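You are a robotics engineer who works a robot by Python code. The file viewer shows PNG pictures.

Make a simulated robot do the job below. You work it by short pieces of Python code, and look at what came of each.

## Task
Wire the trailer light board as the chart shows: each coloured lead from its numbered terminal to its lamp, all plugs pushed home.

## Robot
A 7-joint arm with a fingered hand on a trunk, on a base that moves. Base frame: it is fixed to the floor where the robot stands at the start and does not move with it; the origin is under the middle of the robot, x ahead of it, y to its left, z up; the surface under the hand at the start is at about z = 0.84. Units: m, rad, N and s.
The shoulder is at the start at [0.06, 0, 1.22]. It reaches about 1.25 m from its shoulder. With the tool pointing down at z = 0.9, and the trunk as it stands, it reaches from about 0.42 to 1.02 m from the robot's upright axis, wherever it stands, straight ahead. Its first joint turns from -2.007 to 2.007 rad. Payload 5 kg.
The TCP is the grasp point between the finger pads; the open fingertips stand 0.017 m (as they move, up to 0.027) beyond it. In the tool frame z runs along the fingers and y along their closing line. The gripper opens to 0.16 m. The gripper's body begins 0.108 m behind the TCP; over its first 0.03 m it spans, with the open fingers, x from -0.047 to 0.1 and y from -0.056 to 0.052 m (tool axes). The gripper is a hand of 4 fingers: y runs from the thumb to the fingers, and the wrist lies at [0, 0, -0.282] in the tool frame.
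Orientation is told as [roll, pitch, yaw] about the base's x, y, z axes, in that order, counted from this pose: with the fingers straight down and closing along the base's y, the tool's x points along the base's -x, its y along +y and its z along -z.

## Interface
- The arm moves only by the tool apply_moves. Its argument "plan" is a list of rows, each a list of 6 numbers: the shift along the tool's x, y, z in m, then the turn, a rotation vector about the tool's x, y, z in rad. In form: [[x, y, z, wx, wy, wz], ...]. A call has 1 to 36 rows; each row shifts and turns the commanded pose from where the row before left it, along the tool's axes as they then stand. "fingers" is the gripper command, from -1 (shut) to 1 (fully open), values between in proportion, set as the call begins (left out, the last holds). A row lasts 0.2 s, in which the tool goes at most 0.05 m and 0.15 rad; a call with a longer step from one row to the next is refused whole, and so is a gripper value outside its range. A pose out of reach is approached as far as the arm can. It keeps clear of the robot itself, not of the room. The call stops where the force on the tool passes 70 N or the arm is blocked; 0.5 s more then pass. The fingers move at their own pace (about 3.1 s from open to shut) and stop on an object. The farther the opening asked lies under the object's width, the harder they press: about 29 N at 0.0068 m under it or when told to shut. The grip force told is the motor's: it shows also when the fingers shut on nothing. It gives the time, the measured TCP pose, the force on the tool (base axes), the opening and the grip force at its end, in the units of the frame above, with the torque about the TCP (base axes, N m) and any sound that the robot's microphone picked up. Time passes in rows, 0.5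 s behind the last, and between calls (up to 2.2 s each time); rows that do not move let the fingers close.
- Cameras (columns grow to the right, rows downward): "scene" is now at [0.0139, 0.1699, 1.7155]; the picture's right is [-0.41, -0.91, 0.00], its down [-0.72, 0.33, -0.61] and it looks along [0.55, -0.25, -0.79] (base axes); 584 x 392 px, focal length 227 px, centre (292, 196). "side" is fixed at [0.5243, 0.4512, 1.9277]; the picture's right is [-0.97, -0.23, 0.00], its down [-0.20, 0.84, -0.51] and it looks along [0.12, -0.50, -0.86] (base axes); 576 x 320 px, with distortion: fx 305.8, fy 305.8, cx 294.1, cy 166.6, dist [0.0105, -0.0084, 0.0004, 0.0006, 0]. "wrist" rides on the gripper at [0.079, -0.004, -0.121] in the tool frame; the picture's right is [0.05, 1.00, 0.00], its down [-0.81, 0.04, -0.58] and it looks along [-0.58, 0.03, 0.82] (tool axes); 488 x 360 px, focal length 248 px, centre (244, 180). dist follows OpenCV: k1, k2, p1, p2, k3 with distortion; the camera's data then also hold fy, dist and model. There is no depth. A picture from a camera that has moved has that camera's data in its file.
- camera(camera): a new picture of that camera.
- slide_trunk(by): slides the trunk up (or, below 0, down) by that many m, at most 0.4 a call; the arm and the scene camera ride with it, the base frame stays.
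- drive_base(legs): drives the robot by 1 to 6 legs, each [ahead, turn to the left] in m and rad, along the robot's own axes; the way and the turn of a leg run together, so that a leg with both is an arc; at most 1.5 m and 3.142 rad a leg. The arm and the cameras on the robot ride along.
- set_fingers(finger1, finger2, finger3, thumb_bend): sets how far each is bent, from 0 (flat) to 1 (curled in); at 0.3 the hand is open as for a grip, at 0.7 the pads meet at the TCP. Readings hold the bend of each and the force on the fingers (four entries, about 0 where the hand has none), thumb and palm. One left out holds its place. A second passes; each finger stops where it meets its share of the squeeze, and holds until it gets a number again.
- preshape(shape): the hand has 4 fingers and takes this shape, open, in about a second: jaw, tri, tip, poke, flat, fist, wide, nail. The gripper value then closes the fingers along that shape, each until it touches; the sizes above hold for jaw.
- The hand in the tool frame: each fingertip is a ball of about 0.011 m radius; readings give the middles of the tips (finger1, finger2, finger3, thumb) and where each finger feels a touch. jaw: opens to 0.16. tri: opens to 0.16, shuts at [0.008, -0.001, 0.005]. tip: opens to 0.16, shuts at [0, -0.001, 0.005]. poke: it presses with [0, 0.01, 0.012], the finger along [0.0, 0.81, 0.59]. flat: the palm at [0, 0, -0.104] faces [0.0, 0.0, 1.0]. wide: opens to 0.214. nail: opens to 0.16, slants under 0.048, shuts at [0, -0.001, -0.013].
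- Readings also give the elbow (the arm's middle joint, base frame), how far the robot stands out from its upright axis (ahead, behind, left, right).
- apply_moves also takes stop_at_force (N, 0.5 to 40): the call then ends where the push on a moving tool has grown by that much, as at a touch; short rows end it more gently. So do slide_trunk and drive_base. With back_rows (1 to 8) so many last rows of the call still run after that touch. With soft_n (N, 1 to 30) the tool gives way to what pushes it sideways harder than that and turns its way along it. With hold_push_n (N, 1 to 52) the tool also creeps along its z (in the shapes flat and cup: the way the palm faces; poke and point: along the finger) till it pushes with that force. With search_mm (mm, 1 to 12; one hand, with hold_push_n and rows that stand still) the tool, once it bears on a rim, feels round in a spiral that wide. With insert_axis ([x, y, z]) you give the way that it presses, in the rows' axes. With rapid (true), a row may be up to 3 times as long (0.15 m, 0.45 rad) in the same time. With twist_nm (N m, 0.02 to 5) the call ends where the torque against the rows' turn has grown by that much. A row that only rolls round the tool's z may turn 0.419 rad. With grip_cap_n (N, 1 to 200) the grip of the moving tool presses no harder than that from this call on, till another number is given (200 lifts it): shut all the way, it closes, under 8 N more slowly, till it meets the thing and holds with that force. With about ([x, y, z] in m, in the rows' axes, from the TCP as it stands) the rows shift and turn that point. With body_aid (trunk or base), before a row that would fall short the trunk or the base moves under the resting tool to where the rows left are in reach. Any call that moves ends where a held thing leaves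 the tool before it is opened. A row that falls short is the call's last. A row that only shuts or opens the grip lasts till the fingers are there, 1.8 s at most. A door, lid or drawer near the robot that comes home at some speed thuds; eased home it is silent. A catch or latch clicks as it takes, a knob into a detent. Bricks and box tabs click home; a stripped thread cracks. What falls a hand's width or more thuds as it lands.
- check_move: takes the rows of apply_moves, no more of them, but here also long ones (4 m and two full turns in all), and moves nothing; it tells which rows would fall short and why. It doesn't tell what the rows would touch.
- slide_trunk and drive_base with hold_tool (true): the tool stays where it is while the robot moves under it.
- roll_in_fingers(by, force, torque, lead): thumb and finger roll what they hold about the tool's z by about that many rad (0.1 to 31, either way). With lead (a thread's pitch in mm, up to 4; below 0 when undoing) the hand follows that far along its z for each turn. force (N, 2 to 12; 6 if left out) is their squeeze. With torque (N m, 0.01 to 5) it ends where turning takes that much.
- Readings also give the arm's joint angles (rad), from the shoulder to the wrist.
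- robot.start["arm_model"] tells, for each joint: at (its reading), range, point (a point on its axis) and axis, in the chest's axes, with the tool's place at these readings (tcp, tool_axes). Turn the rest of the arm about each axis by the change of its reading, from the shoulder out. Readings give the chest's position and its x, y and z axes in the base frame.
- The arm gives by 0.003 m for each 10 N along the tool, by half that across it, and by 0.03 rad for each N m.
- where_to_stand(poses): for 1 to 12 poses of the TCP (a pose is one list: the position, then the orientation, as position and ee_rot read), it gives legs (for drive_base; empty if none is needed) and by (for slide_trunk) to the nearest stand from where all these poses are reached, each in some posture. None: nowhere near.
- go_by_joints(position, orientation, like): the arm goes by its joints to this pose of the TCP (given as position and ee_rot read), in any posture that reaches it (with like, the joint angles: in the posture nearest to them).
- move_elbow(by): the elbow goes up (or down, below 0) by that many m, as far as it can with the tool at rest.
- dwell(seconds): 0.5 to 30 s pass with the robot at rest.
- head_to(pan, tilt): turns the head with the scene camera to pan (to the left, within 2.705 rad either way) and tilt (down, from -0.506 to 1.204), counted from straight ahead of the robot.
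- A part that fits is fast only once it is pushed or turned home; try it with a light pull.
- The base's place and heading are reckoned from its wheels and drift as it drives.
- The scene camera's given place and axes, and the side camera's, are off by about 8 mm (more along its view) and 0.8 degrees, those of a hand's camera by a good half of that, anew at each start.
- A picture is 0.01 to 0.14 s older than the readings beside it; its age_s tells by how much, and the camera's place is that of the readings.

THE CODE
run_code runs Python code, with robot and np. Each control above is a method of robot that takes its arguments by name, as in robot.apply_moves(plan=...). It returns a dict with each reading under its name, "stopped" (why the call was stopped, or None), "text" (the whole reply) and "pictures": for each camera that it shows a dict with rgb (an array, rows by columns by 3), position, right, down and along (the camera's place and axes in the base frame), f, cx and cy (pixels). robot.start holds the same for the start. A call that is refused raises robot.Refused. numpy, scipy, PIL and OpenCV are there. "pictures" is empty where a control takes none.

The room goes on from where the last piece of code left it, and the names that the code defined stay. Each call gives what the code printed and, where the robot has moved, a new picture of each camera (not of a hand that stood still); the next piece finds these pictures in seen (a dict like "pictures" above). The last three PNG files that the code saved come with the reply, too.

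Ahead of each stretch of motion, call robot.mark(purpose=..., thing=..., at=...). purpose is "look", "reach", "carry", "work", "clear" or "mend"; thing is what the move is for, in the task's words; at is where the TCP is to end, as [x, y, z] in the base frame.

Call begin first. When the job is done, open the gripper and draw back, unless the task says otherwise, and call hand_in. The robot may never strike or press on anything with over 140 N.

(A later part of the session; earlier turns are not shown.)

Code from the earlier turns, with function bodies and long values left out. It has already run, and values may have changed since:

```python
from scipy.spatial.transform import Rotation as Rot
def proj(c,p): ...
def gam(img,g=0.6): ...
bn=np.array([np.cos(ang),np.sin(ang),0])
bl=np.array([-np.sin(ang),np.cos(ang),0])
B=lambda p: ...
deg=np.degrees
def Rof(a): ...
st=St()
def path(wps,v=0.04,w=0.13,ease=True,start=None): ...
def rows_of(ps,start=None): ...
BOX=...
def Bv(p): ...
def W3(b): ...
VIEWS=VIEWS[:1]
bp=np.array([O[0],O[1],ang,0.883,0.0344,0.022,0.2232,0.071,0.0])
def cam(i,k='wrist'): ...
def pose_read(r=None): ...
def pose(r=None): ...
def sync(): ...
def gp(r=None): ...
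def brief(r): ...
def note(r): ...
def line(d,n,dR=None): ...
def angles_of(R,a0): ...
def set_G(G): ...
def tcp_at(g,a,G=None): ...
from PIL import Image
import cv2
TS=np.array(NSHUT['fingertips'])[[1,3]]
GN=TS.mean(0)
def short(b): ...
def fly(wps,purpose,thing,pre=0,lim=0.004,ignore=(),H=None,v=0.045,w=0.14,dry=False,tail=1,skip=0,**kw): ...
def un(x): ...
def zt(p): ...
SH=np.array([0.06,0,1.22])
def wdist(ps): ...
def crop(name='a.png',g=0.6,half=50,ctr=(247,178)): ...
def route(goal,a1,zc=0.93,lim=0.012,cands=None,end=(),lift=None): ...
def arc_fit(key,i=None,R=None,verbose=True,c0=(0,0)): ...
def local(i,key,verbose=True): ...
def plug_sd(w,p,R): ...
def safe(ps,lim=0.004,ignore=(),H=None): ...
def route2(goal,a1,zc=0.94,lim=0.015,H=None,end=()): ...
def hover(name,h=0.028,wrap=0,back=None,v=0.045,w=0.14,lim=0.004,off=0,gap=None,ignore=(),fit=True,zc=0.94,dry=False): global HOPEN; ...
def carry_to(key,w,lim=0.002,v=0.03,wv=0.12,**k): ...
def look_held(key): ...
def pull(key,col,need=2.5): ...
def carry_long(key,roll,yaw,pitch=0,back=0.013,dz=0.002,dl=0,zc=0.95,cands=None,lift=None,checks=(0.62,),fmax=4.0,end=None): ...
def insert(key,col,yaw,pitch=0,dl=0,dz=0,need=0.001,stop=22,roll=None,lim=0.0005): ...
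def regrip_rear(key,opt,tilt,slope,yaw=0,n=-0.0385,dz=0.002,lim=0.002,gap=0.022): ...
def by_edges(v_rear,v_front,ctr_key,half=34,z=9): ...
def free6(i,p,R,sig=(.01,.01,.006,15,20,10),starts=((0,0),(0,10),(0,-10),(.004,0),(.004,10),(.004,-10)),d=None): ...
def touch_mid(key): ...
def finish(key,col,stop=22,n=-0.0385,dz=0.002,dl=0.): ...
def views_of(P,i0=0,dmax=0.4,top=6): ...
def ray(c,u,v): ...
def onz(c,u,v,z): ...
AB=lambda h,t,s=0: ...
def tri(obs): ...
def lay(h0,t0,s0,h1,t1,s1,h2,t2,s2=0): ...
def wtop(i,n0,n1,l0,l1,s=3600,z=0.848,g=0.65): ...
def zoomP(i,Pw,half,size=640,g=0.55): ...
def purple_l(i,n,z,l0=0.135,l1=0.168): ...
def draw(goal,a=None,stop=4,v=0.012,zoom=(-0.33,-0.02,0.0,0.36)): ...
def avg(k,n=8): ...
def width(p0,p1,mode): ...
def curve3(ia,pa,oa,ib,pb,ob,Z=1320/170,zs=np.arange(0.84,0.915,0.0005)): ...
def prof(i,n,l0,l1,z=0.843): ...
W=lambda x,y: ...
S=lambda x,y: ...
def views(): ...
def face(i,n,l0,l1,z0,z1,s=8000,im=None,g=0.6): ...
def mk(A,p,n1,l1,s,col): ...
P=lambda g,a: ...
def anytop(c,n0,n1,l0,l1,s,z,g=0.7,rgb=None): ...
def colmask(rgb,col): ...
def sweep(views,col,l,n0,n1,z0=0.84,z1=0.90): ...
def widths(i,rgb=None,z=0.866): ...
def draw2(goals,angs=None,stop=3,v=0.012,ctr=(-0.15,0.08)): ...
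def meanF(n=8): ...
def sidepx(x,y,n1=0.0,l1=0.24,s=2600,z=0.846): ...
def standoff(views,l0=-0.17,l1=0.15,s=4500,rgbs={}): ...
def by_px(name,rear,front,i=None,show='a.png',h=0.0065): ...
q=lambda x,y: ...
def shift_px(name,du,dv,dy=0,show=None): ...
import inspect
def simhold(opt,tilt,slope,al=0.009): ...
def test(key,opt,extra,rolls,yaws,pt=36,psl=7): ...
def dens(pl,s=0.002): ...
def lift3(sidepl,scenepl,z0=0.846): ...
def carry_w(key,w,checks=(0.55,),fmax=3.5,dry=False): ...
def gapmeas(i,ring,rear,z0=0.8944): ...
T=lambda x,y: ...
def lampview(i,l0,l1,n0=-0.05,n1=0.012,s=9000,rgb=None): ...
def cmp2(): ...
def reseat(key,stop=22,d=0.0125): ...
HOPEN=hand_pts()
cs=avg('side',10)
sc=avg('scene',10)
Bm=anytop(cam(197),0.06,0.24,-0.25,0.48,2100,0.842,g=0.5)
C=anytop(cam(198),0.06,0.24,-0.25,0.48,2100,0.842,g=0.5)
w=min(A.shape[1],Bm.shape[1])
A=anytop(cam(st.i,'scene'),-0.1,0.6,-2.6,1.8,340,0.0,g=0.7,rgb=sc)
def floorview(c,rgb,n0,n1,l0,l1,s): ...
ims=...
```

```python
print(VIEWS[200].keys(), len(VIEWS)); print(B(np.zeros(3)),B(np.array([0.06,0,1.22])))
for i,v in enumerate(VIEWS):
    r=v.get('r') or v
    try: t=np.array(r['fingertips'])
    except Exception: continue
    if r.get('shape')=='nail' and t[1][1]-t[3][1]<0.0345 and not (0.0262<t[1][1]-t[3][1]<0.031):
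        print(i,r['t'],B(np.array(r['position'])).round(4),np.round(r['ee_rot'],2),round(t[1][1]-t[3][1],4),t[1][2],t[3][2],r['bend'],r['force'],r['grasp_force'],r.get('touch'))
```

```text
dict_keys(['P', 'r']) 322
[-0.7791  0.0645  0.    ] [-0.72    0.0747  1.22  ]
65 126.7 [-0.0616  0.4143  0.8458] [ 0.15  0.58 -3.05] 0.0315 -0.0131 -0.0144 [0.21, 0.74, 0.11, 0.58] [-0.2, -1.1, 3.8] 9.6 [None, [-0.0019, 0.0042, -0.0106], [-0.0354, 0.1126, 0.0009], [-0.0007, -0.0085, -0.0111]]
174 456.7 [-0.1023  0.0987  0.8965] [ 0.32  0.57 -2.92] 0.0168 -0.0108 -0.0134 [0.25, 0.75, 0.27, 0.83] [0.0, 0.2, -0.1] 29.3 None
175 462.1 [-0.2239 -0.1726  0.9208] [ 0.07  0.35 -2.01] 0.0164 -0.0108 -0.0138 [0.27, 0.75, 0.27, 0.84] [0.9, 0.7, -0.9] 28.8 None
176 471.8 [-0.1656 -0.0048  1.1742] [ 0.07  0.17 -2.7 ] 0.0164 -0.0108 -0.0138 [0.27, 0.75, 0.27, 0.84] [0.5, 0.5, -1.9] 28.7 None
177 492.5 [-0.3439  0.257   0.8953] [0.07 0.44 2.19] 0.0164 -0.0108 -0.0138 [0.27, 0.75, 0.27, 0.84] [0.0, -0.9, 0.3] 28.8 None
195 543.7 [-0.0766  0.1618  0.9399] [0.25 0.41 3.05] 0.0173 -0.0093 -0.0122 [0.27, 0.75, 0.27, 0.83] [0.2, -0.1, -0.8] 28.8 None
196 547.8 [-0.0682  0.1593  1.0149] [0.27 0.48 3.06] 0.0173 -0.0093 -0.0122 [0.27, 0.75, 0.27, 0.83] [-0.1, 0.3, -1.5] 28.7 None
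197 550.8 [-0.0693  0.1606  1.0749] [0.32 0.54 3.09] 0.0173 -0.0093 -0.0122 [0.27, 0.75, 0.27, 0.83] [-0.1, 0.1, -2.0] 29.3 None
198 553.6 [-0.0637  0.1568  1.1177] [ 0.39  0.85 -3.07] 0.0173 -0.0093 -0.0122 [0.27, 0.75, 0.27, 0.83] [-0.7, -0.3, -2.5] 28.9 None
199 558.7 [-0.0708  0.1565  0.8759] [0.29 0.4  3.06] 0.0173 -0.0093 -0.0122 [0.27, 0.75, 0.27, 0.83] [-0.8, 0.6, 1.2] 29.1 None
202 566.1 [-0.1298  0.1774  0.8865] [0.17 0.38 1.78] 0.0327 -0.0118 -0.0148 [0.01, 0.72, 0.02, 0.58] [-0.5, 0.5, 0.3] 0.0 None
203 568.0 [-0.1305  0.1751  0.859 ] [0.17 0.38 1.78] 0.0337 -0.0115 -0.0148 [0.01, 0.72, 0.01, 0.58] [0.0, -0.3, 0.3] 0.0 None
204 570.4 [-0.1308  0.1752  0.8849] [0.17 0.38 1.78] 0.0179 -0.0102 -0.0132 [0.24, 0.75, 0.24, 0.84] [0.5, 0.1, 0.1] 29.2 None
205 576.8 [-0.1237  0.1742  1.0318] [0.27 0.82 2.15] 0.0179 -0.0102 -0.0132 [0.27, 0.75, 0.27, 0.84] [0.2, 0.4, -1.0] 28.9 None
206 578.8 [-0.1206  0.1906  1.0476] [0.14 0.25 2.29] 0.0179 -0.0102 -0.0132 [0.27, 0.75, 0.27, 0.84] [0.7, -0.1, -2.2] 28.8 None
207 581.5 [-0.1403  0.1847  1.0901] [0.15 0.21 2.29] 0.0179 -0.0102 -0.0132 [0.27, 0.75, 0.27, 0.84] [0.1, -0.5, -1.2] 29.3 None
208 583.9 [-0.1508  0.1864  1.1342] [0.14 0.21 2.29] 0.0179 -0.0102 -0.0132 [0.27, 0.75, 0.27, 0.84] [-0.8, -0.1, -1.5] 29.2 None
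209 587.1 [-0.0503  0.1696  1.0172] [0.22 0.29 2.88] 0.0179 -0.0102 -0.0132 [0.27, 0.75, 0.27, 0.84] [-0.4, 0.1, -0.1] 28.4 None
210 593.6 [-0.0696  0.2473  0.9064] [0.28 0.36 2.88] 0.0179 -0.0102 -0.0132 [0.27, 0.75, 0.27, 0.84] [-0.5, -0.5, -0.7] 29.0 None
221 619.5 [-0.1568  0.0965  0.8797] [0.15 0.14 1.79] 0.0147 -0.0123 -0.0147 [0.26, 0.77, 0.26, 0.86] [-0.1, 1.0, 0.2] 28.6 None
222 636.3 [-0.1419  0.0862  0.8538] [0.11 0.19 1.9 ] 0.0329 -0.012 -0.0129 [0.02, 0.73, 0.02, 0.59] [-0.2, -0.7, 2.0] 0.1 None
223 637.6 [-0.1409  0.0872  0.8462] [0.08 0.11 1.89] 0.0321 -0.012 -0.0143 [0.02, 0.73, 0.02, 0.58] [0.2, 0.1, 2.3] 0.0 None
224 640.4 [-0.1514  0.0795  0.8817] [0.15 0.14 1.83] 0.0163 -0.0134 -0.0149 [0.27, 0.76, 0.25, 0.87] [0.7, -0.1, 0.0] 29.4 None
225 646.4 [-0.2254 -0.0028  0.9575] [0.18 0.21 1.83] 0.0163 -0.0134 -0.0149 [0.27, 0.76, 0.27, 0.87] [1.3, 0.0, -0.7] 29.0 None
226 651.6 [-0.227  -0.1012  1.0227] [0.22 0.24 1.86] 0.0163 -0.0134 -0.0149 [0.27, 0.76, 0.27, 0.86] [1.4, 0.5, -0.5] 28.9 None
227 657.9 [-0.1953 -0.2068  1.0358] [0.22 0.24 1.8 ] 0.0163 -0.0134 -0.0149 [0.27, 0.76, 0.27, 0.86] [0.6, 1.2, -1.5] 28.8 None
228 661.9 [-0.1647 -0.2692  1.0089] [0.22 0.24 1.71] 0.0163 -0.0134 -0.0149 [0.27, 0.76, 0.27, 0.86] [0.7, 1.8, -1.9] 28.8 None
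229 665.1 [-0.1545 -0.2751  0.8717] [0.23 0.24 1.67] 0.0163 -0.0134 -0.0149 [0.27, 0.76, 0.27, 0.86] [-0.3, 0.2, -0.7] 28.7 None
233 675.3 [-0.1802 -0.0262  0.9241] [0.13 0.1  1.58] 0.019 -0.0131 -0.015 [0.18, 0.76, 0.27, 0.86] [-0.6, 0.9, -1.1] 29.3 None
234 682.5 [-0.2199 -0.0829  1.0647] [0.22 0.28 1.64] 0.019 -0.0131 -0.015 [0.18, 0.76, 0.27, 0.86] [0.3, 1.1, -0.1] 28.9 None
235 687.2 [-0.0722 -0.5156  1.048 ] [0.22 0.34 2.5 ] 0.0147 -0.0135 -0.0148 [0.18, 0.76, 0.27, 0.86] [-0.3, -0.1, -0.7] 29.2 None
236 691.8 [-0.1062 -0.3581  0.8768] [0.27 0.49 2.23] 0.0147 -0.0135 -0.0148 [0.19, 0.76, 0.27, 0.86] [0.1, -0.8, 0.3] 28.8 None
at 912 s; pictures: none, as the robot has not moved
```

```python
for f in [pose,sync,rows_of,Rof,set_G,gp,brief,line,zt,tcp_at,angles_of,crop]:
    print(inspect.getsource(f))
print(GN,TS,SH,bp)
BOX['wall']=([0.228,-3,0],[1,3,3]); BOX['table']=([-0.462,-0.652,0.79],[0.198,0.652,0.84])
BOX['footL']=([0.0,0.345,0.83],[0.12,0.435,0.86]); BOX['plateL']=([0.045,0.18,0.83],[0.123,0.252,0.852])
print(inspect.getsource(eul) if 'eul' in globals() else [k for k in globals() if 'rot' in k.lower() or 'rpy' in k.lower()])
```

```text
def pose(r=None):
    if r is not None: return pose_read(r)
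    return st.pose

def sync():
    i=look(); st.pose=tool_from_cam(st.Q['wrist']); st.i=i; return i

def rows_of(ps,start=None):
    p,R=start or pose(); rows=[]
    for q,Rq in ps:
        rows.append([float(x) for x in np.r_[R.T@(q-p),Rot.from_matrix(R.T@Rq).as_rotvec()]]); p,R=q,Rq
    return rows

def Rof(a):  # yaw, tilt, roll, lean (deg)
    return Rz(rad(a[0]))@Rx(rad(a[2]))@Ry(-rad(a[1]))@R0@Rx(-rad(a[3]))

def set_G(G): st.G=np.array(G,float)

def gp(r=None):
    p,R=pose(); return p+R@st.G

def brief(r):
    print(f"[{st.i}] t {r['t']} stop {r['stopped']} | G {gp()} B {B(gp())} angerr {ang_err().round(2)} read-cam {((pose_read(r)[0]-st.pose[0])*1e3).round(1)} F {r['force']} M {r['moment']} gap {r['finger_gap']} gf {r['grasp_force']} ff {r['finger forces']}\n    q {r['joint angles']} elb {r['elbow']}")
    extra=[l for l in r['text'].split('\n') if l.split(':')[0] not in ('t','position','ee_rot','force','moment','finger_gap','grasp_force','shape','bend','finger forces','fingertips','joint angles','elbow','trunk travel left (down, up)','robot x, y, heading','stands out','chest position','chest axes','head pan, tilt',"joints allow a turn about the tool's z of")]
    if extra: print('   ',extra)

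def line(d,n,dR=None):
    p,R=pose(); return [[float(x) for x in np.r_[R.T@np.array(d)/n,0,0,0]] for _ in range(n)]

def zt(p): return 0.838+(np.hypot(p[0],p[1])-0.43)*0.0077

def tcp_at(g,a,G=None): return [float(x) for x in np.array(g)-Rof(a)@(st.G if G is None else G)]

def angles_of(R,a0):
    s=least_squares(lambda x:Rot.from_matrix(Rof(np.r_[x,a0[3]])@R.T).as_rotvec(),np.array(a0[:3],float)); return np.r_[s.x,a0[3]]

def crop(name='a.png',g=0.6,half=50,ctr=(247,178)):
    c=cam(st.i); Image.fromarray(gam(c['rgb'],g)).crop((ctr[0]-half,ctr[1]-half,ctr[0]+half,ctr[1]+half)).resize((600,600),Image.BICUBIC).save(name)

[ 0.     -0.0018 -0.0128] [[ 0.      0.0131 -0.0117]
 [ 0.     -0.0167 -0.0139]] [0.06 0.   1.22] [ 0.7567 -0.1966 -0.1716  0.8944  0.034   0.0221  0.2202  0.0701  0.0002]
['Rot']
at 912 s; pictures: none, as the robot has not moved
```

```python
YB=deg(bp[2]); R_=Rof([YB,0,0,3]); print(R_[:,0]@bn,R_[:,1]@bl,R_[2,2])
set_G(GN); a0=st.a.copy(); st.thing='red lead'
w=[(W3([-0.12,-0.26,0.99]),np.array([-178,-34,-3,3.])),(W3([-0.20,0.04,1.07]),np.array([-100,-4,0,3.])),(W3([-0.11,0.34,1.11]),np.array([-28,7,-2,3.])),(W3([0.035,0.405,1.115]),np.array([YB,4,-5,3.]))]
ps=path(w,0.045,0.14); print(len(ps),wdist(ps),short(safe(ps[2:],0.04,(),HOPEN)))
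fly(w,'reach',st.thing,H=HOPEN,lim=0.01,skip=2,tail=1)
```

```text
-0.9999999999999999 0.9986295347545739 -0.9986295347545738
28 0.5219368303740934 {'f1-lampsR': 30.1}
[322] t 918.0 stop None | G [0.8599 0.1953 1.1181] B [0.0348 0.4038 1.1181] angerr [-0.09  0.11 -0.17] read-cam [-0.8  0.1 -0.8] F [0.5, 1.1, 1.1] M [0.0, 0.01, -0.01] gap 0.0246 gf 0.1 ff [0.1, 0.0, 0.0, 0.0, 0.1, 0.1]
    q [0.241, 0.977, 0.995, 1.25, -0.883, 1.3, -0.654] elb [0.4817, -0.0649, 1.4754]
at 918 s; pictures: scene, wrist, side
```

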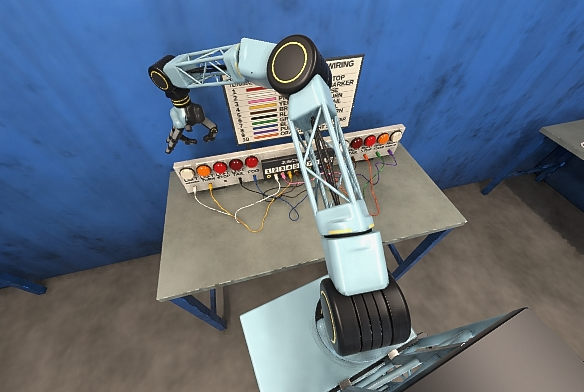

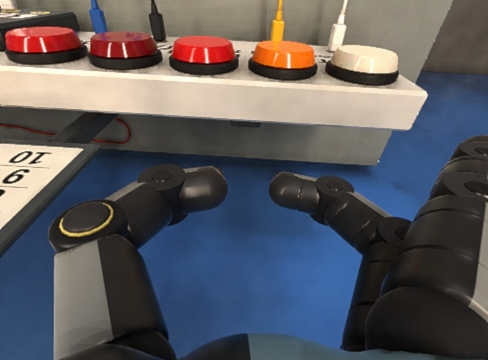

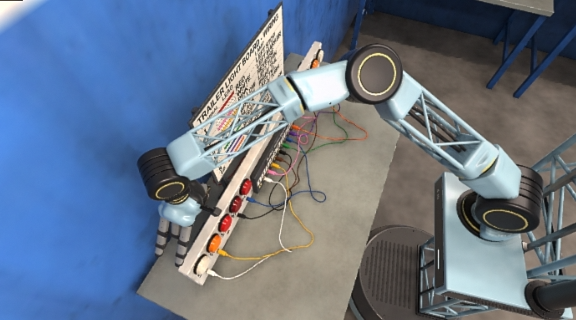

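```python
AM=robot.start['arm_model']; AT=np.array(AM['at']); AP=np.array(AM['point']); AX=np.array(AM['axis']); AX/=np.linalg.norm(AX,axis=1)[:,None]; QR=np.array(AM['range'])
print(robot.start['joint angles'],robot.start['position'],robot.start['chest position'],robot.start['elbow'])
def fk(q,chest=None,cR=None):
    chest=np.array(st.r['chest position']) if chest is None else np.array(chest); cR=np.array(st.r['chest axes']).T if cR is None else cR
    R=np.eye(3); t=np.zeros(3); P_=[];A_=[]
    for j in range(7):
        p=R@AP[j]+t; a=R@AX[j]; P_.append(p); A_.append(a); Rj=Rot.from_rotvec(a*(q[j]-AT[j])).as_matrix(); R=Rj@R; t=Rj@(t-p)+p
    tcp=R@np.array(AM['tcp'])+t; Rt=R@np.array(AM['tool_axes']).T
    return chest+cR@tcp,cR@Rt,chest+np.array(P_)@cR.T,np.array(A_)@cR.T
for i in (280,306,321,322):
    r=VIEWS[i]['r']; p,R,P_,A_=fk(np.array(r['joint angles']),r['chest position']); p2,R2=pose_read(r)
    print(i,(p-p2).round(4),Rot.from_matrix(R@R2.T).as_rotvec().round(3),P_[3].round(3),r['elbow'],r['chest position'])
def jac(q,chest=None,cR=None):
    p,R,P_,A_=fk(q,chest,cR); return p,R,np.vstack([np.cross(A_,p-P_).T,A_.T])
def track(q,ps,chest=None,cR=None,W=None,k=0.,qn=None,sub=3):
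    q=np.array(q,float); out=[]; W=np.ones(7) if W is None else np.array(W)
    for pt,Rt in ps:
        for it in range(sub+2):
            p,R,J=jac(q,chest,cR); e=np.r_[pt-p,Rot.from_matrix(Rt@R.T).as_rotvec()]
            if it<sub: e=e/(sub-it)
            Jw=J*W; Ji=W[:,None]*(Jw.T@np.linalg.inv(Jw@Jw.T+1e-5*np.eye(6))); q=q+Ji@e
            if k and it<sub: q=q+(np.eye(7)-Ji@J)@((qn-q)*k/sub)
        out.append(q.copy())
    return np.array(out)
r0=VIEWS[321]['r']; Q=track(r0['joint angles'],ps,r0['chest position']); print(Q[-1].round(3),st.r['joint angles'])
```

```text
[0.595, 0.272, 0.26, 1.881, -0.08, 0.998, -1.871] [0.6015, -0.2144, 1.1934] [0.0001, -0.0006, 1.22] [0.2082, -0.0892, 1.6883]
280 [0.0004 0.0007 0.0004] [-0.001 -0.     0.001] [0.489 0.199 1.385] [0.4865, 0.2026, 1.3858] [0.001, -0.0003, 1.2184]
306 [ 0.0013 -0.      0.0012] [-0.002  0.     0.002] [ 0.415 -0.182  1.52 ] [0.4147, -0.1824, 1.5189] [0.0014, -0.0001, 1.2151]
321 [ 0.0002 -0.0003 -0.0006] [-0.002 -0.001 -0.001] [ 0.152 -0.433  1.449] [0.1536, -0.4332, 1.4473] [-0.0004, 0.0004, 1.2145]
322 [0.001  0.0013 0.0016] [ 0.001 -0.002  0.001] [ 0.483 -0.066  1.474] [0.4817, -0.0649, 1.4754] [-0.0003, 0.0006, 1.2141]
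[ 0.241  0.982  0.995  1.251 -0.885  1.297 -0.657] [0.241, 0.977, 0.995, 1.25, -0.883, 1.3, -0.654]
at 918 s; pictures: none, as the robot has not moved
```

```python
def boxd(b,k):
    lo,hi=BOX[k]; q=np.maximum(np.array(lo)-b,b-np.array(hi)); return np.linalg.norm(np.maximum(q,0),axis=-1)+np.minimum(q.max(-1),0)
def armclear(q,chest=None,cR=None):
    p,R,P_,A_=fk(q,chest,cR); t=np.linspace(0,1,24)[:,None]; f=Bv(P_[4]*(1-t)+P_[5]*t); rad_=0.055-0.015*t[:,0]
    wh=Bv(P_[5]+np.outer([-0.02,0,0.02],A_[5])); out={}
    for k in ('chart','board','wall','lampsL','postL'):
        out[k]=min((boxd(f,k)-rad_).min(),(boxd(wh,k)-0.05).min())
    return out,B(P_[3])
GT=np.array([0,-0.060,0.009])
def hookpath(G0,a0,start):
    Gs,as_=st.G.copy(),st.a.copy(); st.G=GT; st.a=a0
    w=[(W3([0.152,0.345,1.02]),np.array([YB,3,-10,3.])),(W3([0.154,0.29,0.915]),np.array([YB,3,-20,3.])),(W3([0.153,0.165,0.865]),np.array([YB,3,-27,3.])),
       (W3([0.155,0.47,0.852]),np.array([YB,3,4,3.]))]
    p1=path(w[:3],0.04,0.12,start=start); st.a=w[2][1]; p2=path(w[3:],0.03,0.1,start=p1[-1]); st.a=w[3][1]; st.G=GN
    p3=path([(W3([0.155,0.48,0.853]),np.array([YB,2,6,3.])),(W3([0.15,0.46,1.15]),np.array([YB,10,6,3.])),(W3([0.12,0.45,1.42]),np.array([YB,35,6,3.]))],0.04,0.1,start=p2[-1])
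    st.G,st.a=Gs,as_; return p1,p2,p3
q0=np.array(st.r['joint angles']); ch=np.array(st.r['chest position'])
def swivel_to(q,chest,cR,dq3):
    p,R,_,_=fk(q,chest,cR); q=q.copy(); n=int(abs(dq3)/0.02)+1
    for _ in range(n):
        _,_,J=jac(q,chest,cR); v=np.linalg.svd(J)[2][-1]; q=q+v*(dq3/n)/v[2]; q=track(q,[(p,R)],chest,cR,sub=1)[-1]
    return q
for d,dq3 in [(0.1,0),(0.1,-1.0),(0.1,-1.6),(0.1,-2.0),(0.07,-1.6),(0.13,-1.6)]:
    c2=ch+[d,0,0]; q=swivel_to(q0,c2,np.eye(3),dq3) if dq3 else q0; p,R,_,_=fk(q,c2,np.eye(3))
    print('drive',d,'q',q.round(2),armclear(q,c2,np.eye(3))[1].round(2))
    for pp in hookpath(GN,st.a.copy(),(p,R)):
        Q=track(q,pp,c2,np.eye(3)); q=Q[-1]; cl=[armclear(x,c2,np.eye(3)) for x in Q]
        print('   ',{k:round(min(c[0][k] for c in cl),3) for k in cl[0][0]},'elb',cl[-1][1].round(2),'q',q.round(2),'min q4',Q[:,3].min().round(2),'max|q6|',abs(Q[:,5]).max().round(2))
```

```text
drive 0.1 q [ 0.24  0.98  1.    1.25 -0.88  1.3  -0.65] [-0.19  0.1   1.47]
    {'chart': np.float64(-0.056), 'board': np.float64(0.065), 'wall': np.float64(0.022), 'lampsL': np.float64(0.093), 'postL': np.float64(-0.03)} elb [-0.15  0.08  1.37] q [ 0.24  1.19  0.67  1.34 -1.18  1.2  -0.59] min q4 1.21 max|q6| 1.3
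    {'chart': np.float64(-0.052), 'board': np.float64(0.067), 'wall': np.float64(0.022), 'lampsL': np.float64(0.095), 'postL': np.float64(-0.026)} elb [-0.13  0.16  1.31] q [ 0.11  1.33  0.94  1.1  -1.    1.03 -0.61] min q4 1.1 max|q6| 1.19
    {'chart': np.float64(-0.029), 'board': np.float64(0.085), 'wall': np.float64(0.017), 'lampsL': np.float64(0.112), 'postL': np.float64(-0.001)} elb [-0.33  0.06  1.62] q [ 0.41  0.58  1.19  1.39 -0.98  1.05 -0.51] min q4 1.12 max|q6| 1.15
drive 0.1 q [-0.27  0.76 -0.01  1.25 -0.07  1.08 -1.11] [-0.28  0.25  1.55]
    {'chart': np.float64(0.008), 'board': np.float64(0.069), 'wall': np.float64(0.029), 'lampsL': np.float64(0.098), 'postL': np.float64(0.047)} elb [-0.2   0.28  1.41] q [-0.27  1.08 -0.22  1.34 -0.29  0.84 -1.05] min q4 1.21 max|q6| 1.07
    {'chart': np.float64(0.014), 'board': np.float64(0.071), 'wall': np.float64(0.029), 'lampsL': np.float64(0.1), 'postL': np.float64(0.052)} elb [-0.2   0.29  1.39] q [-0.26  1.12  0.11  1.1  -0.02  0.82 -1.08] min q4 1.1 max|q6| 0.85
    {'chart': np.float64(0.045), 'board': np.float64(0.092), 'wall': np.float64(0.024), 'lampsL': np.float64(0.119), 'postL': np.float64(0.082)} elb [-0.44  0.19  1.67] q [-0.31  0.34  0.02  1.39 -0.23  0.81 -0.94] min q4 1.12 max|q6| 0.93
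drive 0.1 q [-0.6   0.84 -0.61  1.25  0.42  1.13 -1.4 ] [-0.32  0.35  1.52]
    {'chart': np.float64(0.031), 'board': np.float64(0.074), 'wall': np.float64(0.035), 'lampsL': np.float64(0.104), 'postL': np.float64(0.046)} elb [-0.24  0.38  1.37] q [-0.54  1.19 -0.69  1.34  0.3   0.84 -1.43] min q4 1.21 max|q6| 1.12
    {'chart': np.float64(0.036), 'board': np.float64(0.076), 'wall': np.float64(0.035), 'lampsL': np.float64(0.105), 'postL': np.float64(0.053)} elb [-0.24  0.38  1.38] q [-0.51  1.16 -0.39  1.1   0.58  0.89 -1.4 ] min q4 1.1 max|q6| 0.89
    {'chart': np.float64(0.085), 'board': np.float64(0.096), 'wall': np.float64(0.031), 'lampsL': np.float64(0.124), 'postL': np.float64(0.119)} elb [-0.47  0.27  1.66] q [-0.83  0.41 -0.71  1.39  0.22  0.81 -1.24] min q4 1.12 max|q6| 0.99
drive 0.1 q [-0.77  0.98 -1.    1.25  0.77  1.25 -1.59] [-0.34  0.42  1.47]
    {'chart': np.float64(0.027), 'board': np.float64(0.076), 'wall': np.float64(0.038), 'lampsL': np.float64(0.094), 'postL': np.float64(0.044)} elb [-0.27  0.44  1.3 ] q [-0.68  1.35 -1.    1.34  0.72  0.95 -1.67] min q4 1.21 max|q6| 1.24
    {'chart': np.float64(0.032), 'board': np.float64(0.079), 'wall': np.float64(0.038), 'lampsL': np.float64(0.097), 'postL': np.float64(0.051)} elb [-0.28  0.43  1.34] q [-0.67  1.26 -0.77  1.1   0.98  1.02 -1.57] min q4 1.1 max|q6| 1.03
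    {'chart': np.float64(0.084), 'board': np.float64(0.093), 'wall': np.float64(0.03), 'lampsL': np.float64(0.115), 'postL': np.float64(0.119)} elb [-0.49  0.36  1.62] q [-1.09  0.6  -1.23  1.39  0.68  0.91 -1.52] min q4 1.12 max|q6| 1.12
drive 0.07 q [-0.6   0.84 -0.61  1.25  0.42  1.13 -1.4 ] [-0.35  0.34  1.52]
    {'chart': np.float64(0.031), 'board': np.float64(0.074), 'wall': np.float64(0.035), 'lampsL': np.float64(0.103), 'postL': np.float64(0.046)} elb [-0.26  0.37  1.35] q [-0.5   1.24 -0.69  1.23  0.3   0.91 -1.42] min q4 1.08 max|q6| 1.16
    {'chart': np.float64(0.036), 'board': np.float64(0.076), 'wall': np.float64(0.034), 'lampsL': np.float64(0.105), 'postL': np.float64(0.053)} elb [-0.26  0.37  1.35] q [-0.48  1.22 -0.41  0.96  0.57  0.96 -1.37] min q4 0.96 max|q6| 0.96
    {'chart': np.float64(0.085), 'board': np.float64(0.096), 'wall': np.float64(0.03), 'lampsL': np.float64(0.12), 'postL': np.float64(0.119)} elb [-0.48  0.28  1.64] q [-0.77  0.48 -0.7   1.3   0.27  0.84 -1.27] min q4 0.98 max|q6| 1.04
drive 0.13 q [-0.6   0.84 -0.61  1.25  0.42  1.13 -1.4 ] [-0.29  0.35  1.52]
    {'chart': np.float64(0.031), 'board': np.float64(0.074), 'wall': np.float64(0.033), 'lampsL': np.float64(0.104), 'postL': np.float64(0.046)} elb [-0.23  0.39  1.39] q [-0.57  1.15 -0.69  1.45  0.3   0.78 -1.43] min q4 1.27 max|q6| 1.11
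    {'chart': np.float64(0.036), 'board': np.float64(0.076), 'wall': np.float64(0.035), 'lampsL': np.float64(0.106), 'postL': np.float64(0.053)} elb [-0.23  0.39  1.4 ] q [-0.53  1.1  -0.38  1.23  0.58  0.82 -1.43] min q4 1.23 max|q6| 0.83
    {'chart': np.float64(0.085), 'board': np.float64(0.095), 'wall': np.float64(0.032), 'lampsL': np.float64(0.124), 'postL': np.float64(0.119)} elb [-0.47  0.26  1.67] q [-0.88  0.35 -0.72  1.47  0.16  0.78 -1.19] min q4 1.25 max|q6| 0.94
at 918 s; pictures: none, as the robot has not moved
```

```python
I3=np.eye(3)
def hookpath2(start,a0,lend=0.43):
    Gs,as_=st.G.copy(),st.a.copy(); st.G=GT; st.a=a0
    w=[(W3([0.153,0.30,0.93]),np.array([YB,3,-19,3.])),(W3([0.153,0.165,0.865]),np.array([YB,3,-27,3.])),(W3([0.155,lend,0.852]),np.array([YB,3,6,3.]))]
    p1=path(w[:2],0.04,0.12,start=start); st.a=w[1][1]; p2=path(w[2:],0.03,0.1,start=p1[-1]); st.a=w[2][1]; st.G=GN
    p3=path([(W3([0.155,lend+0.012,0.853]),np.array([YB,2,6,3.])),(W3([0.14,lend,1.15]),np.array([YB,14,6,3.])),(W3([0.11,lend,1.42]),np.array([YB,42,6,3.]))],0.04,0.1,start=p2[-1])
    st.G,st.a=Gs,as_; return p1,p2,p3
aE=np.array([YB,6,-3,3.]); pE=np.array(tcp_at(W3([0.14,0.41,1.12]),aE,GN)); RE=Rof(aE)
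for d in (0,0.05):
  for dq3 in (-1.3,-1.6):
    c2=ch+[d,0,0]; q=track(q0,[(pE,RE)],c2,I3,sub=10)[-1]; q=swivel_to(q,c2,I3,dq3); qE=q.copy(); print('d',d,'entry',q.round(2),armclear(q,c2,I3)[1].round(2))
    for pp in hookpath2((pE,RE),aE):
        Q=track(q,pp,c2,I3); q=Q[-1]; cl=[armclear(x,c2,I3) for x in Q]; err=max(np.linalg.norm(fk(x,c2,I3)[0]-p_[0]) for x,p_ in zip(Q,pp))
        print('   ',{k:round(float(min(c[0][k] for c in cl)),3) for k in cl[0][0]},'elb',cl[-1][1].round(2),'q',q.round(2),'min q4',Q[:,3].min().round(2),'err',round(err,4))
    if d==0:
        L=[fk(q0+(qE-q0)*t)[:2] for t in np.linspace(0,1,21)]
        print('   joint line',short(safe(L,0.06,(),HOPEN)),'tcp',np.array([B(x[0]) for x in L[::5]]).round(3).tolist(),{k:round(float(min(armclear(q0+(qE-q0)*t)[0][k] for t in np.linspace(0,1,11))),3) for k in ('chart','wall')})
```

```text
d 0 entry [-0.34  1.   -0.33  0.82  0.26  1.25 -1.3 ] [-0.33  0.28  1.45]
    {'chart': 0.016, 'board': 0.072, 'wall': 0.032, 'lampsL': 0.096, 'postL': 0.048} elb [-0.28  0.29  1.3 ] q [-0.32  1.31 -0.49  0.89  0.07  1.07 -1.29] min q4 0.7 err 0.0
    {'chart': 0.021, 'board': 0.075, 'wall': 0.033, 'lampsL': 0.099, 'postL': 0.053} elb [-0.27  0.29  1.29] q [-0.29  1.34 -0.19  0.64  0.35  1.07 -1.3 ] min q4 0.64 err 0.0
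    {'chart': 0.051, 'board': 0.091, 'wall': 0.028, 'lampsL': 0.108, 'postL': 0.087} elb [-0.51  0.25  1.63] q [-0.57  0.5  -0.46  1.25  0.09  0.7  -1.17] min q4 0.66 err 0.0
   joint line {'th2-chart': 25.0, 'f1-board': -4.8, 'f1-lampsL': -2.3, 'f2-board': 13.1, 'f2-lampsL': 8.2, 'f3-board': 36.0, 'f3-lampsL': -7.8, 'th-board': 15.4, 'th-lampsL': 7.1, 'th2-board': 19.5, 'th2-lampsL': 20.4, 'th-chart': 45.4, 'wrist-chart': 54.6, 'palm-chart': 57.4, 'wrist-wall': 44.2, 'f3-wall': 47.8, 'palm-wall': 49.7} tcp [[0.036, 0.407, 1.106], [0.041, 0.389, 1.046], [0.063, 0.378, 1.027], [0.1, 0.382, 1.047], [0.141, 0.412, 1.107]] {'chart': 0.045, 'wall': 0.058}
d 0 entry [-0.45  1.05 -0.63  0.82  0.53  1.29 -1.41] [-0.34  0.32  1.43]
    {'chart': 0.025, 'board': 0.073, 'wall': 0.034, 'lampsL': 0.089, 'postL': 0.046} elb [-0.29  0.33  1.28] q [-0.42  1.38 -0.76  0.89  0.37  1.09 -1.42] min q4 0.7 err 0.0
    {'chart': 0.03, 'board': 0.076, 'wall': 0.035, 'lampsL': 0.093, 'postL': 0.051} elb [-0.29  0.32  1.28] q [-0.37  1.36 -0.47  0.64  0.65  1.12 -1.38] min q4 0.64 err 0.0
    {'chart': 0.05, 'board': 0.088, 'wall': 0.03, 'lampsL': 0.104, 'postL': 0.087} elb [-0.52  0.29  1.62] q [-0.77  0.57 -0.8   1.25  0.4   0.73 -1.37] min q4 0.66 err 0.0
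   joint line {'th2-chart': 7.0, 'f1-board': -25.2, 'f1-lampsL': -27.8, 'f2-board': -8.1, 'f3-board': 20.9, 'f3-lampsL': -29.2, 'f2-lampsL': -16.0, 'th-board': -10.3, 'th-lampsL': -13.8, 'th2-board': -9.2, 'th2-lampsL': -8.5, 'th-chart': 27.1, 'palm-chart': 41.4, 'wrist-chart': 42.3, 'th2-postL': 44.0, 'wrist-wall': 38.5, 'palm-wall': 49.7, 'f3-wall': 47.8} tcp [[0.036, 0.407, 1.106], [0.03, 0.378, 1.022], [0.05, 0.36, 0.996], [0.094, 0.366, 1.025], [0.141, 0.412, 1.107]] {'chart': 0.037, 'wall': 0.054}
d 0.05 entry [-0.38  0.87 -0.31  1.09  0.22  1.12 -1.31] [-0.32  0.29  1.51]
    {'chart': 0.021, 'board': 0.072, 'wall': 0.031, 'lampsL': 0.101, 'postL': 0.048} elb [-0.25  0.32  1.36] q [-0.37  1.21 -0.47  1.14  0.04  0.93 -1.26] min q4 1.0 err 0.0
    {'chart': 0.025, 'board': 0.074, 'wall': 0.033, 'lampsL': 0.103, 'postL': 0.053} elb [-0.24  0.3   1.36] q [-0.31  1.18 -0.14  0.97  0.32  0.9  -1.33] min q4 0.97 err 0.0
    {'chart': 0.049, 'board': 0.095, 'wall': 0.028, 'lampsL': 0.122, 'postL': 0.087} elb [-0.5   0.23  1.66] q [-0.62  0.39 -0.43  1.41 -0.02  0.65 -1.09] min q4 0.98 err 0.0
d 0.05 entry [-0.52  0.92 -0.61  1.09  0.49  1.17 -1.44] [-0.33  0.33  1.49]
    {'chart': 0.03, 'board': 0.074, 'wall': 0.034, 'lampsL': 0.099, 'postL': 0.046} elb [-0.27  0.36  1.33] q [-0.49  1.28 -0.72  1.14  0.34  0.96 -1.43] min q4 1.0 err 0.0
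    {'chart': 0.035, 'board': 0.077, 'wall': 0.036, 'lampsL': 0.103, 'postL': 0.051} elb [-0.26  0.34  1.35] q [-0.43  1.22 -0.41  0.97  0.63  0.96 -1.46] min q4 0.97 err 0.0
    {'chart': 0.05, 'board': 0.095, 'wall': 0.031, 'lampsL': 0.118, 'postL': 0.087} elb [-0.52  0.28  1.65] q [-0.85  0.46 -0.79  1.41  0.28  0.67 -1.3 ] min q4 0.98 err 0.0
at 918 s; pictures: none, as the robot has not moved
```

```python
robot.mark(purpose='reach',thing='red lead: elbow clear of the chart, thumb out as a hook',at=[float(x) for x in pose()[0]])
r=robot.move_elbow(by=0.10); note(r)
r=robot.set_fingers(finger1=1,finger2=1,finger3=1,thumb_bend=0.4); note(r); print(r['fingertips'],r['bend'])
print(armclear(np.array(r['joint angles'])))
cs=avg('side',4); Image.fromarray(gam(cs,0.6)).resize((1120,1120),Image.BICUBIC,box=(110,130,250,270)).save('a.png')
sc=avg('scene',4); Image.fromarray(gam(sc,0.6)).resize((1120,1120),Image.BICUBIC,box=(130,40,270,180)).save('b.png')
```

```text
[323] t 920.1 stop None | G [0.8602 0.1946 1.1173] B [0.0352 0.4031 1.1173] angerr [ 0.08  0.09 -0.04] read-cam [-0.1  0.5  1.5] F [0.5, 0.8, 0.7] M [-0.01, -0.01, -0.01] gap 0.0246 gf 0.0 ff [0.0, 0.0, 0.0, 0.0, 0.0, 0.1]
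    q [-0.089, 0.784, 0.302, 1.25, -0.307, 1.103, -0.963] elb [0.4424, 0.0479, 1.5392]
    ['out of reach, approached as far as the arm can: row 1']
[324] t 921.4 stop None | G [0.8601 0.1947 1.1173] B [0.0351 0.4032 1.1173] angerr [ 0.04  0.08 -0.02] read-cam [-0.1  0.7  1.5] F [0.6, 0.0, 0.1] M [0.01, 0.01, -0.02] gap 0.123 gf 0.1 ff [0.1, 0.0, 0.1, 0.0, 0.0, 0.0]
    q [-0.089, 0.784, 0.302, 1.25, -0.307, 1.103, -0.963] elb [0.4424, 0.0479, 1.5392]
    ['mean force: [-0.16, 0.01, -0.02]']
[[0.0298, 0.0709, 0.0147], [0.0002, -0.0108, -0.0346], [-0.0297, 0.0756, 0.0139], [0.0001, -0.0627, 0.0007]] [0.38, 0.89, 0.36, 0.38]
({'chart': np.float64(0.08158004859488029), 'board': np.float64(0.30541382749046125), 'wall': np.float64(0.1501074296653515), 'lampsL': np.float64(0.30945038837339717), 'postL': np.float64(0.12727265270661292)}, array([-0.3549,  0.1861,  1.5385]))
at 921 s; pictures: scene, wrist, side, a.png, b.png
```

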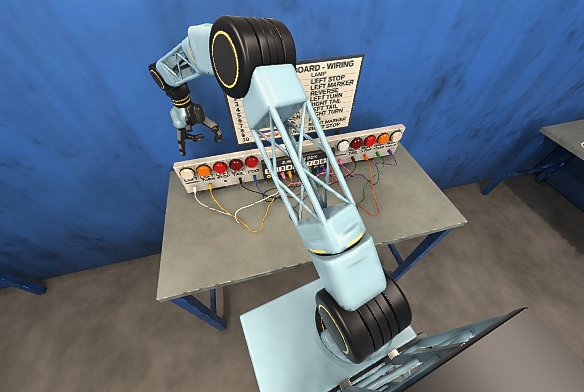

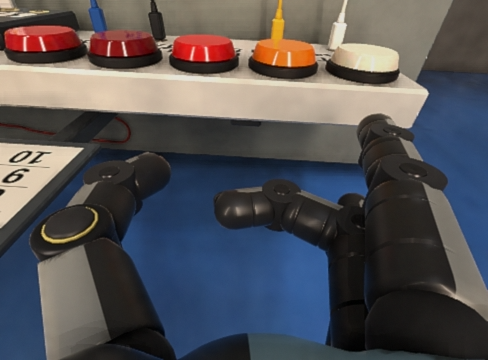

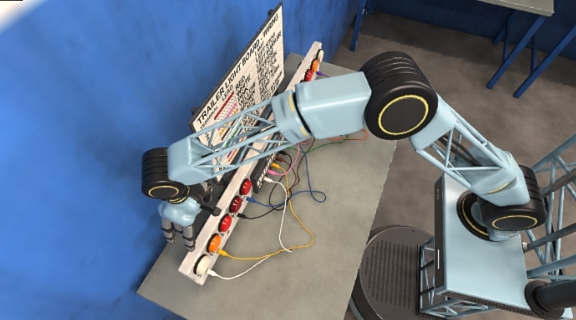

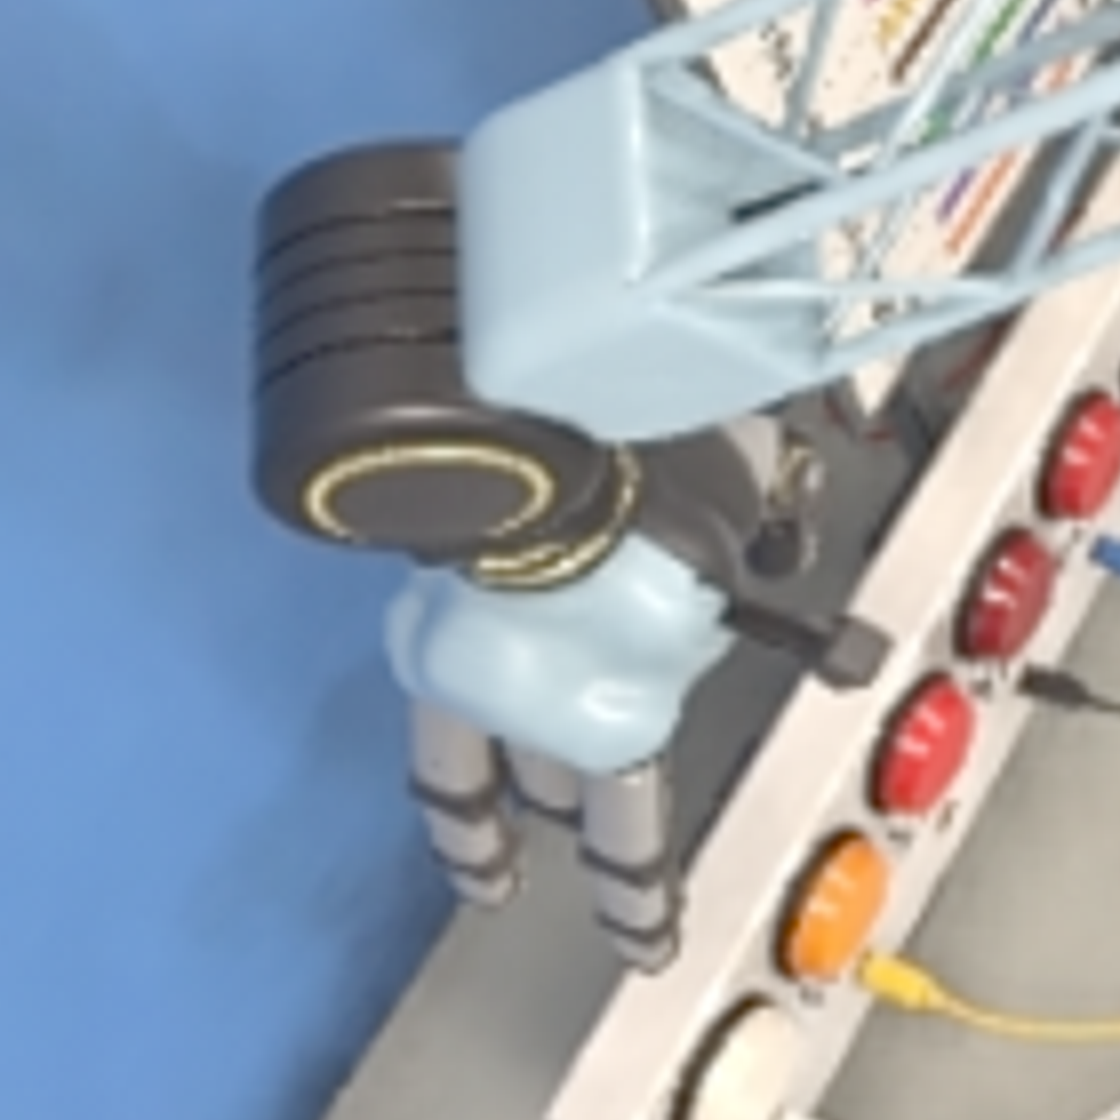

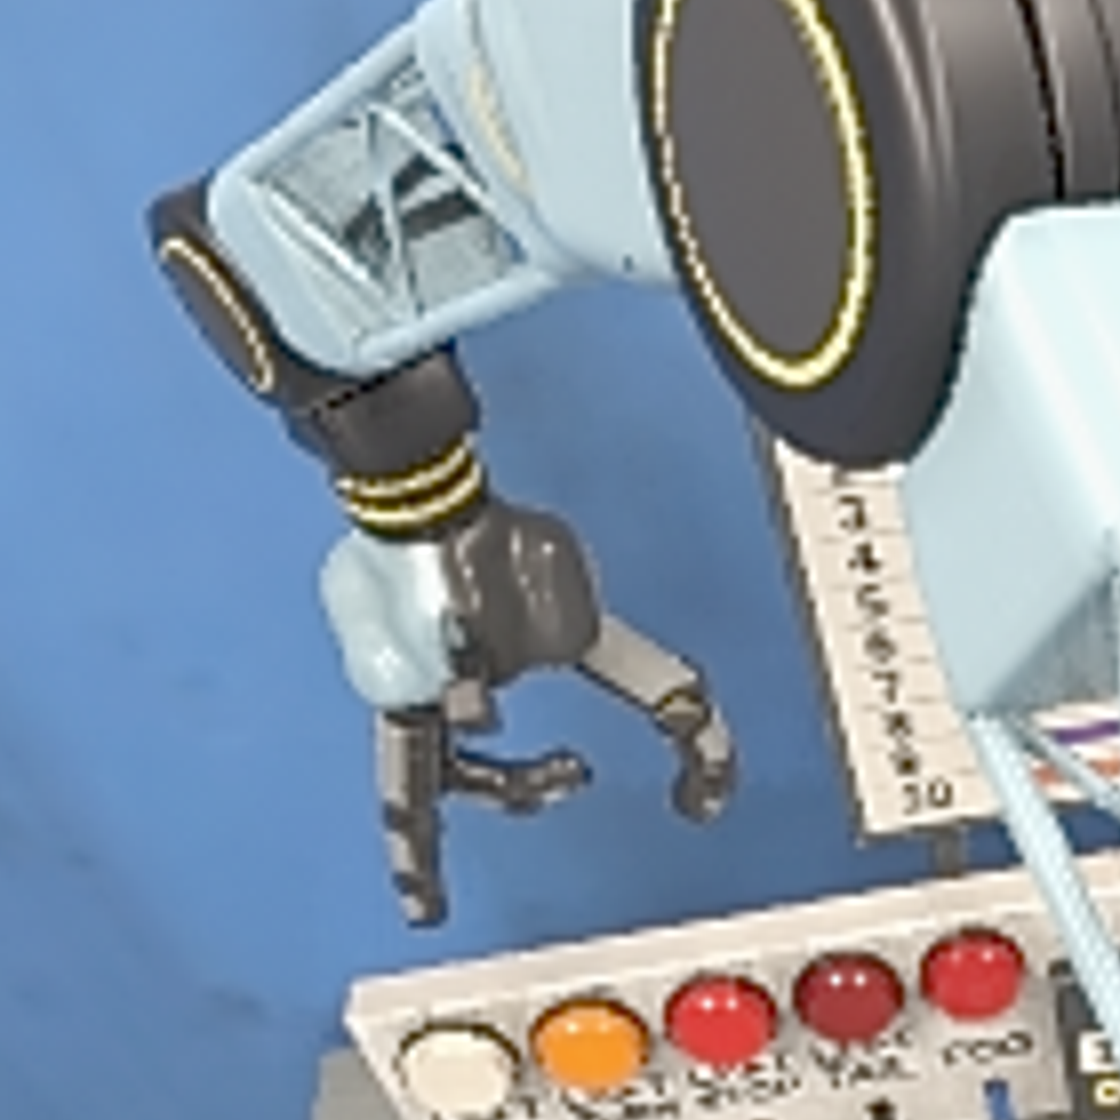

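```python
r=robot.camera(camera='wrist'); print(r['text'][:900])
Image.fromarray(gam(r['pictures']['wrist']['rgb'],0.6)).resize((976,720),Image.BICUBIC).save('a.png')
sc=avg('scene',4); Image.fromarray(gam(sc,0.6)).resize((1120,1120),Image.BICUBIC,box=(130,40,270,180)).save('b.png')
```

```text
taken
at 921 s; pictures: a.png, b.png
```

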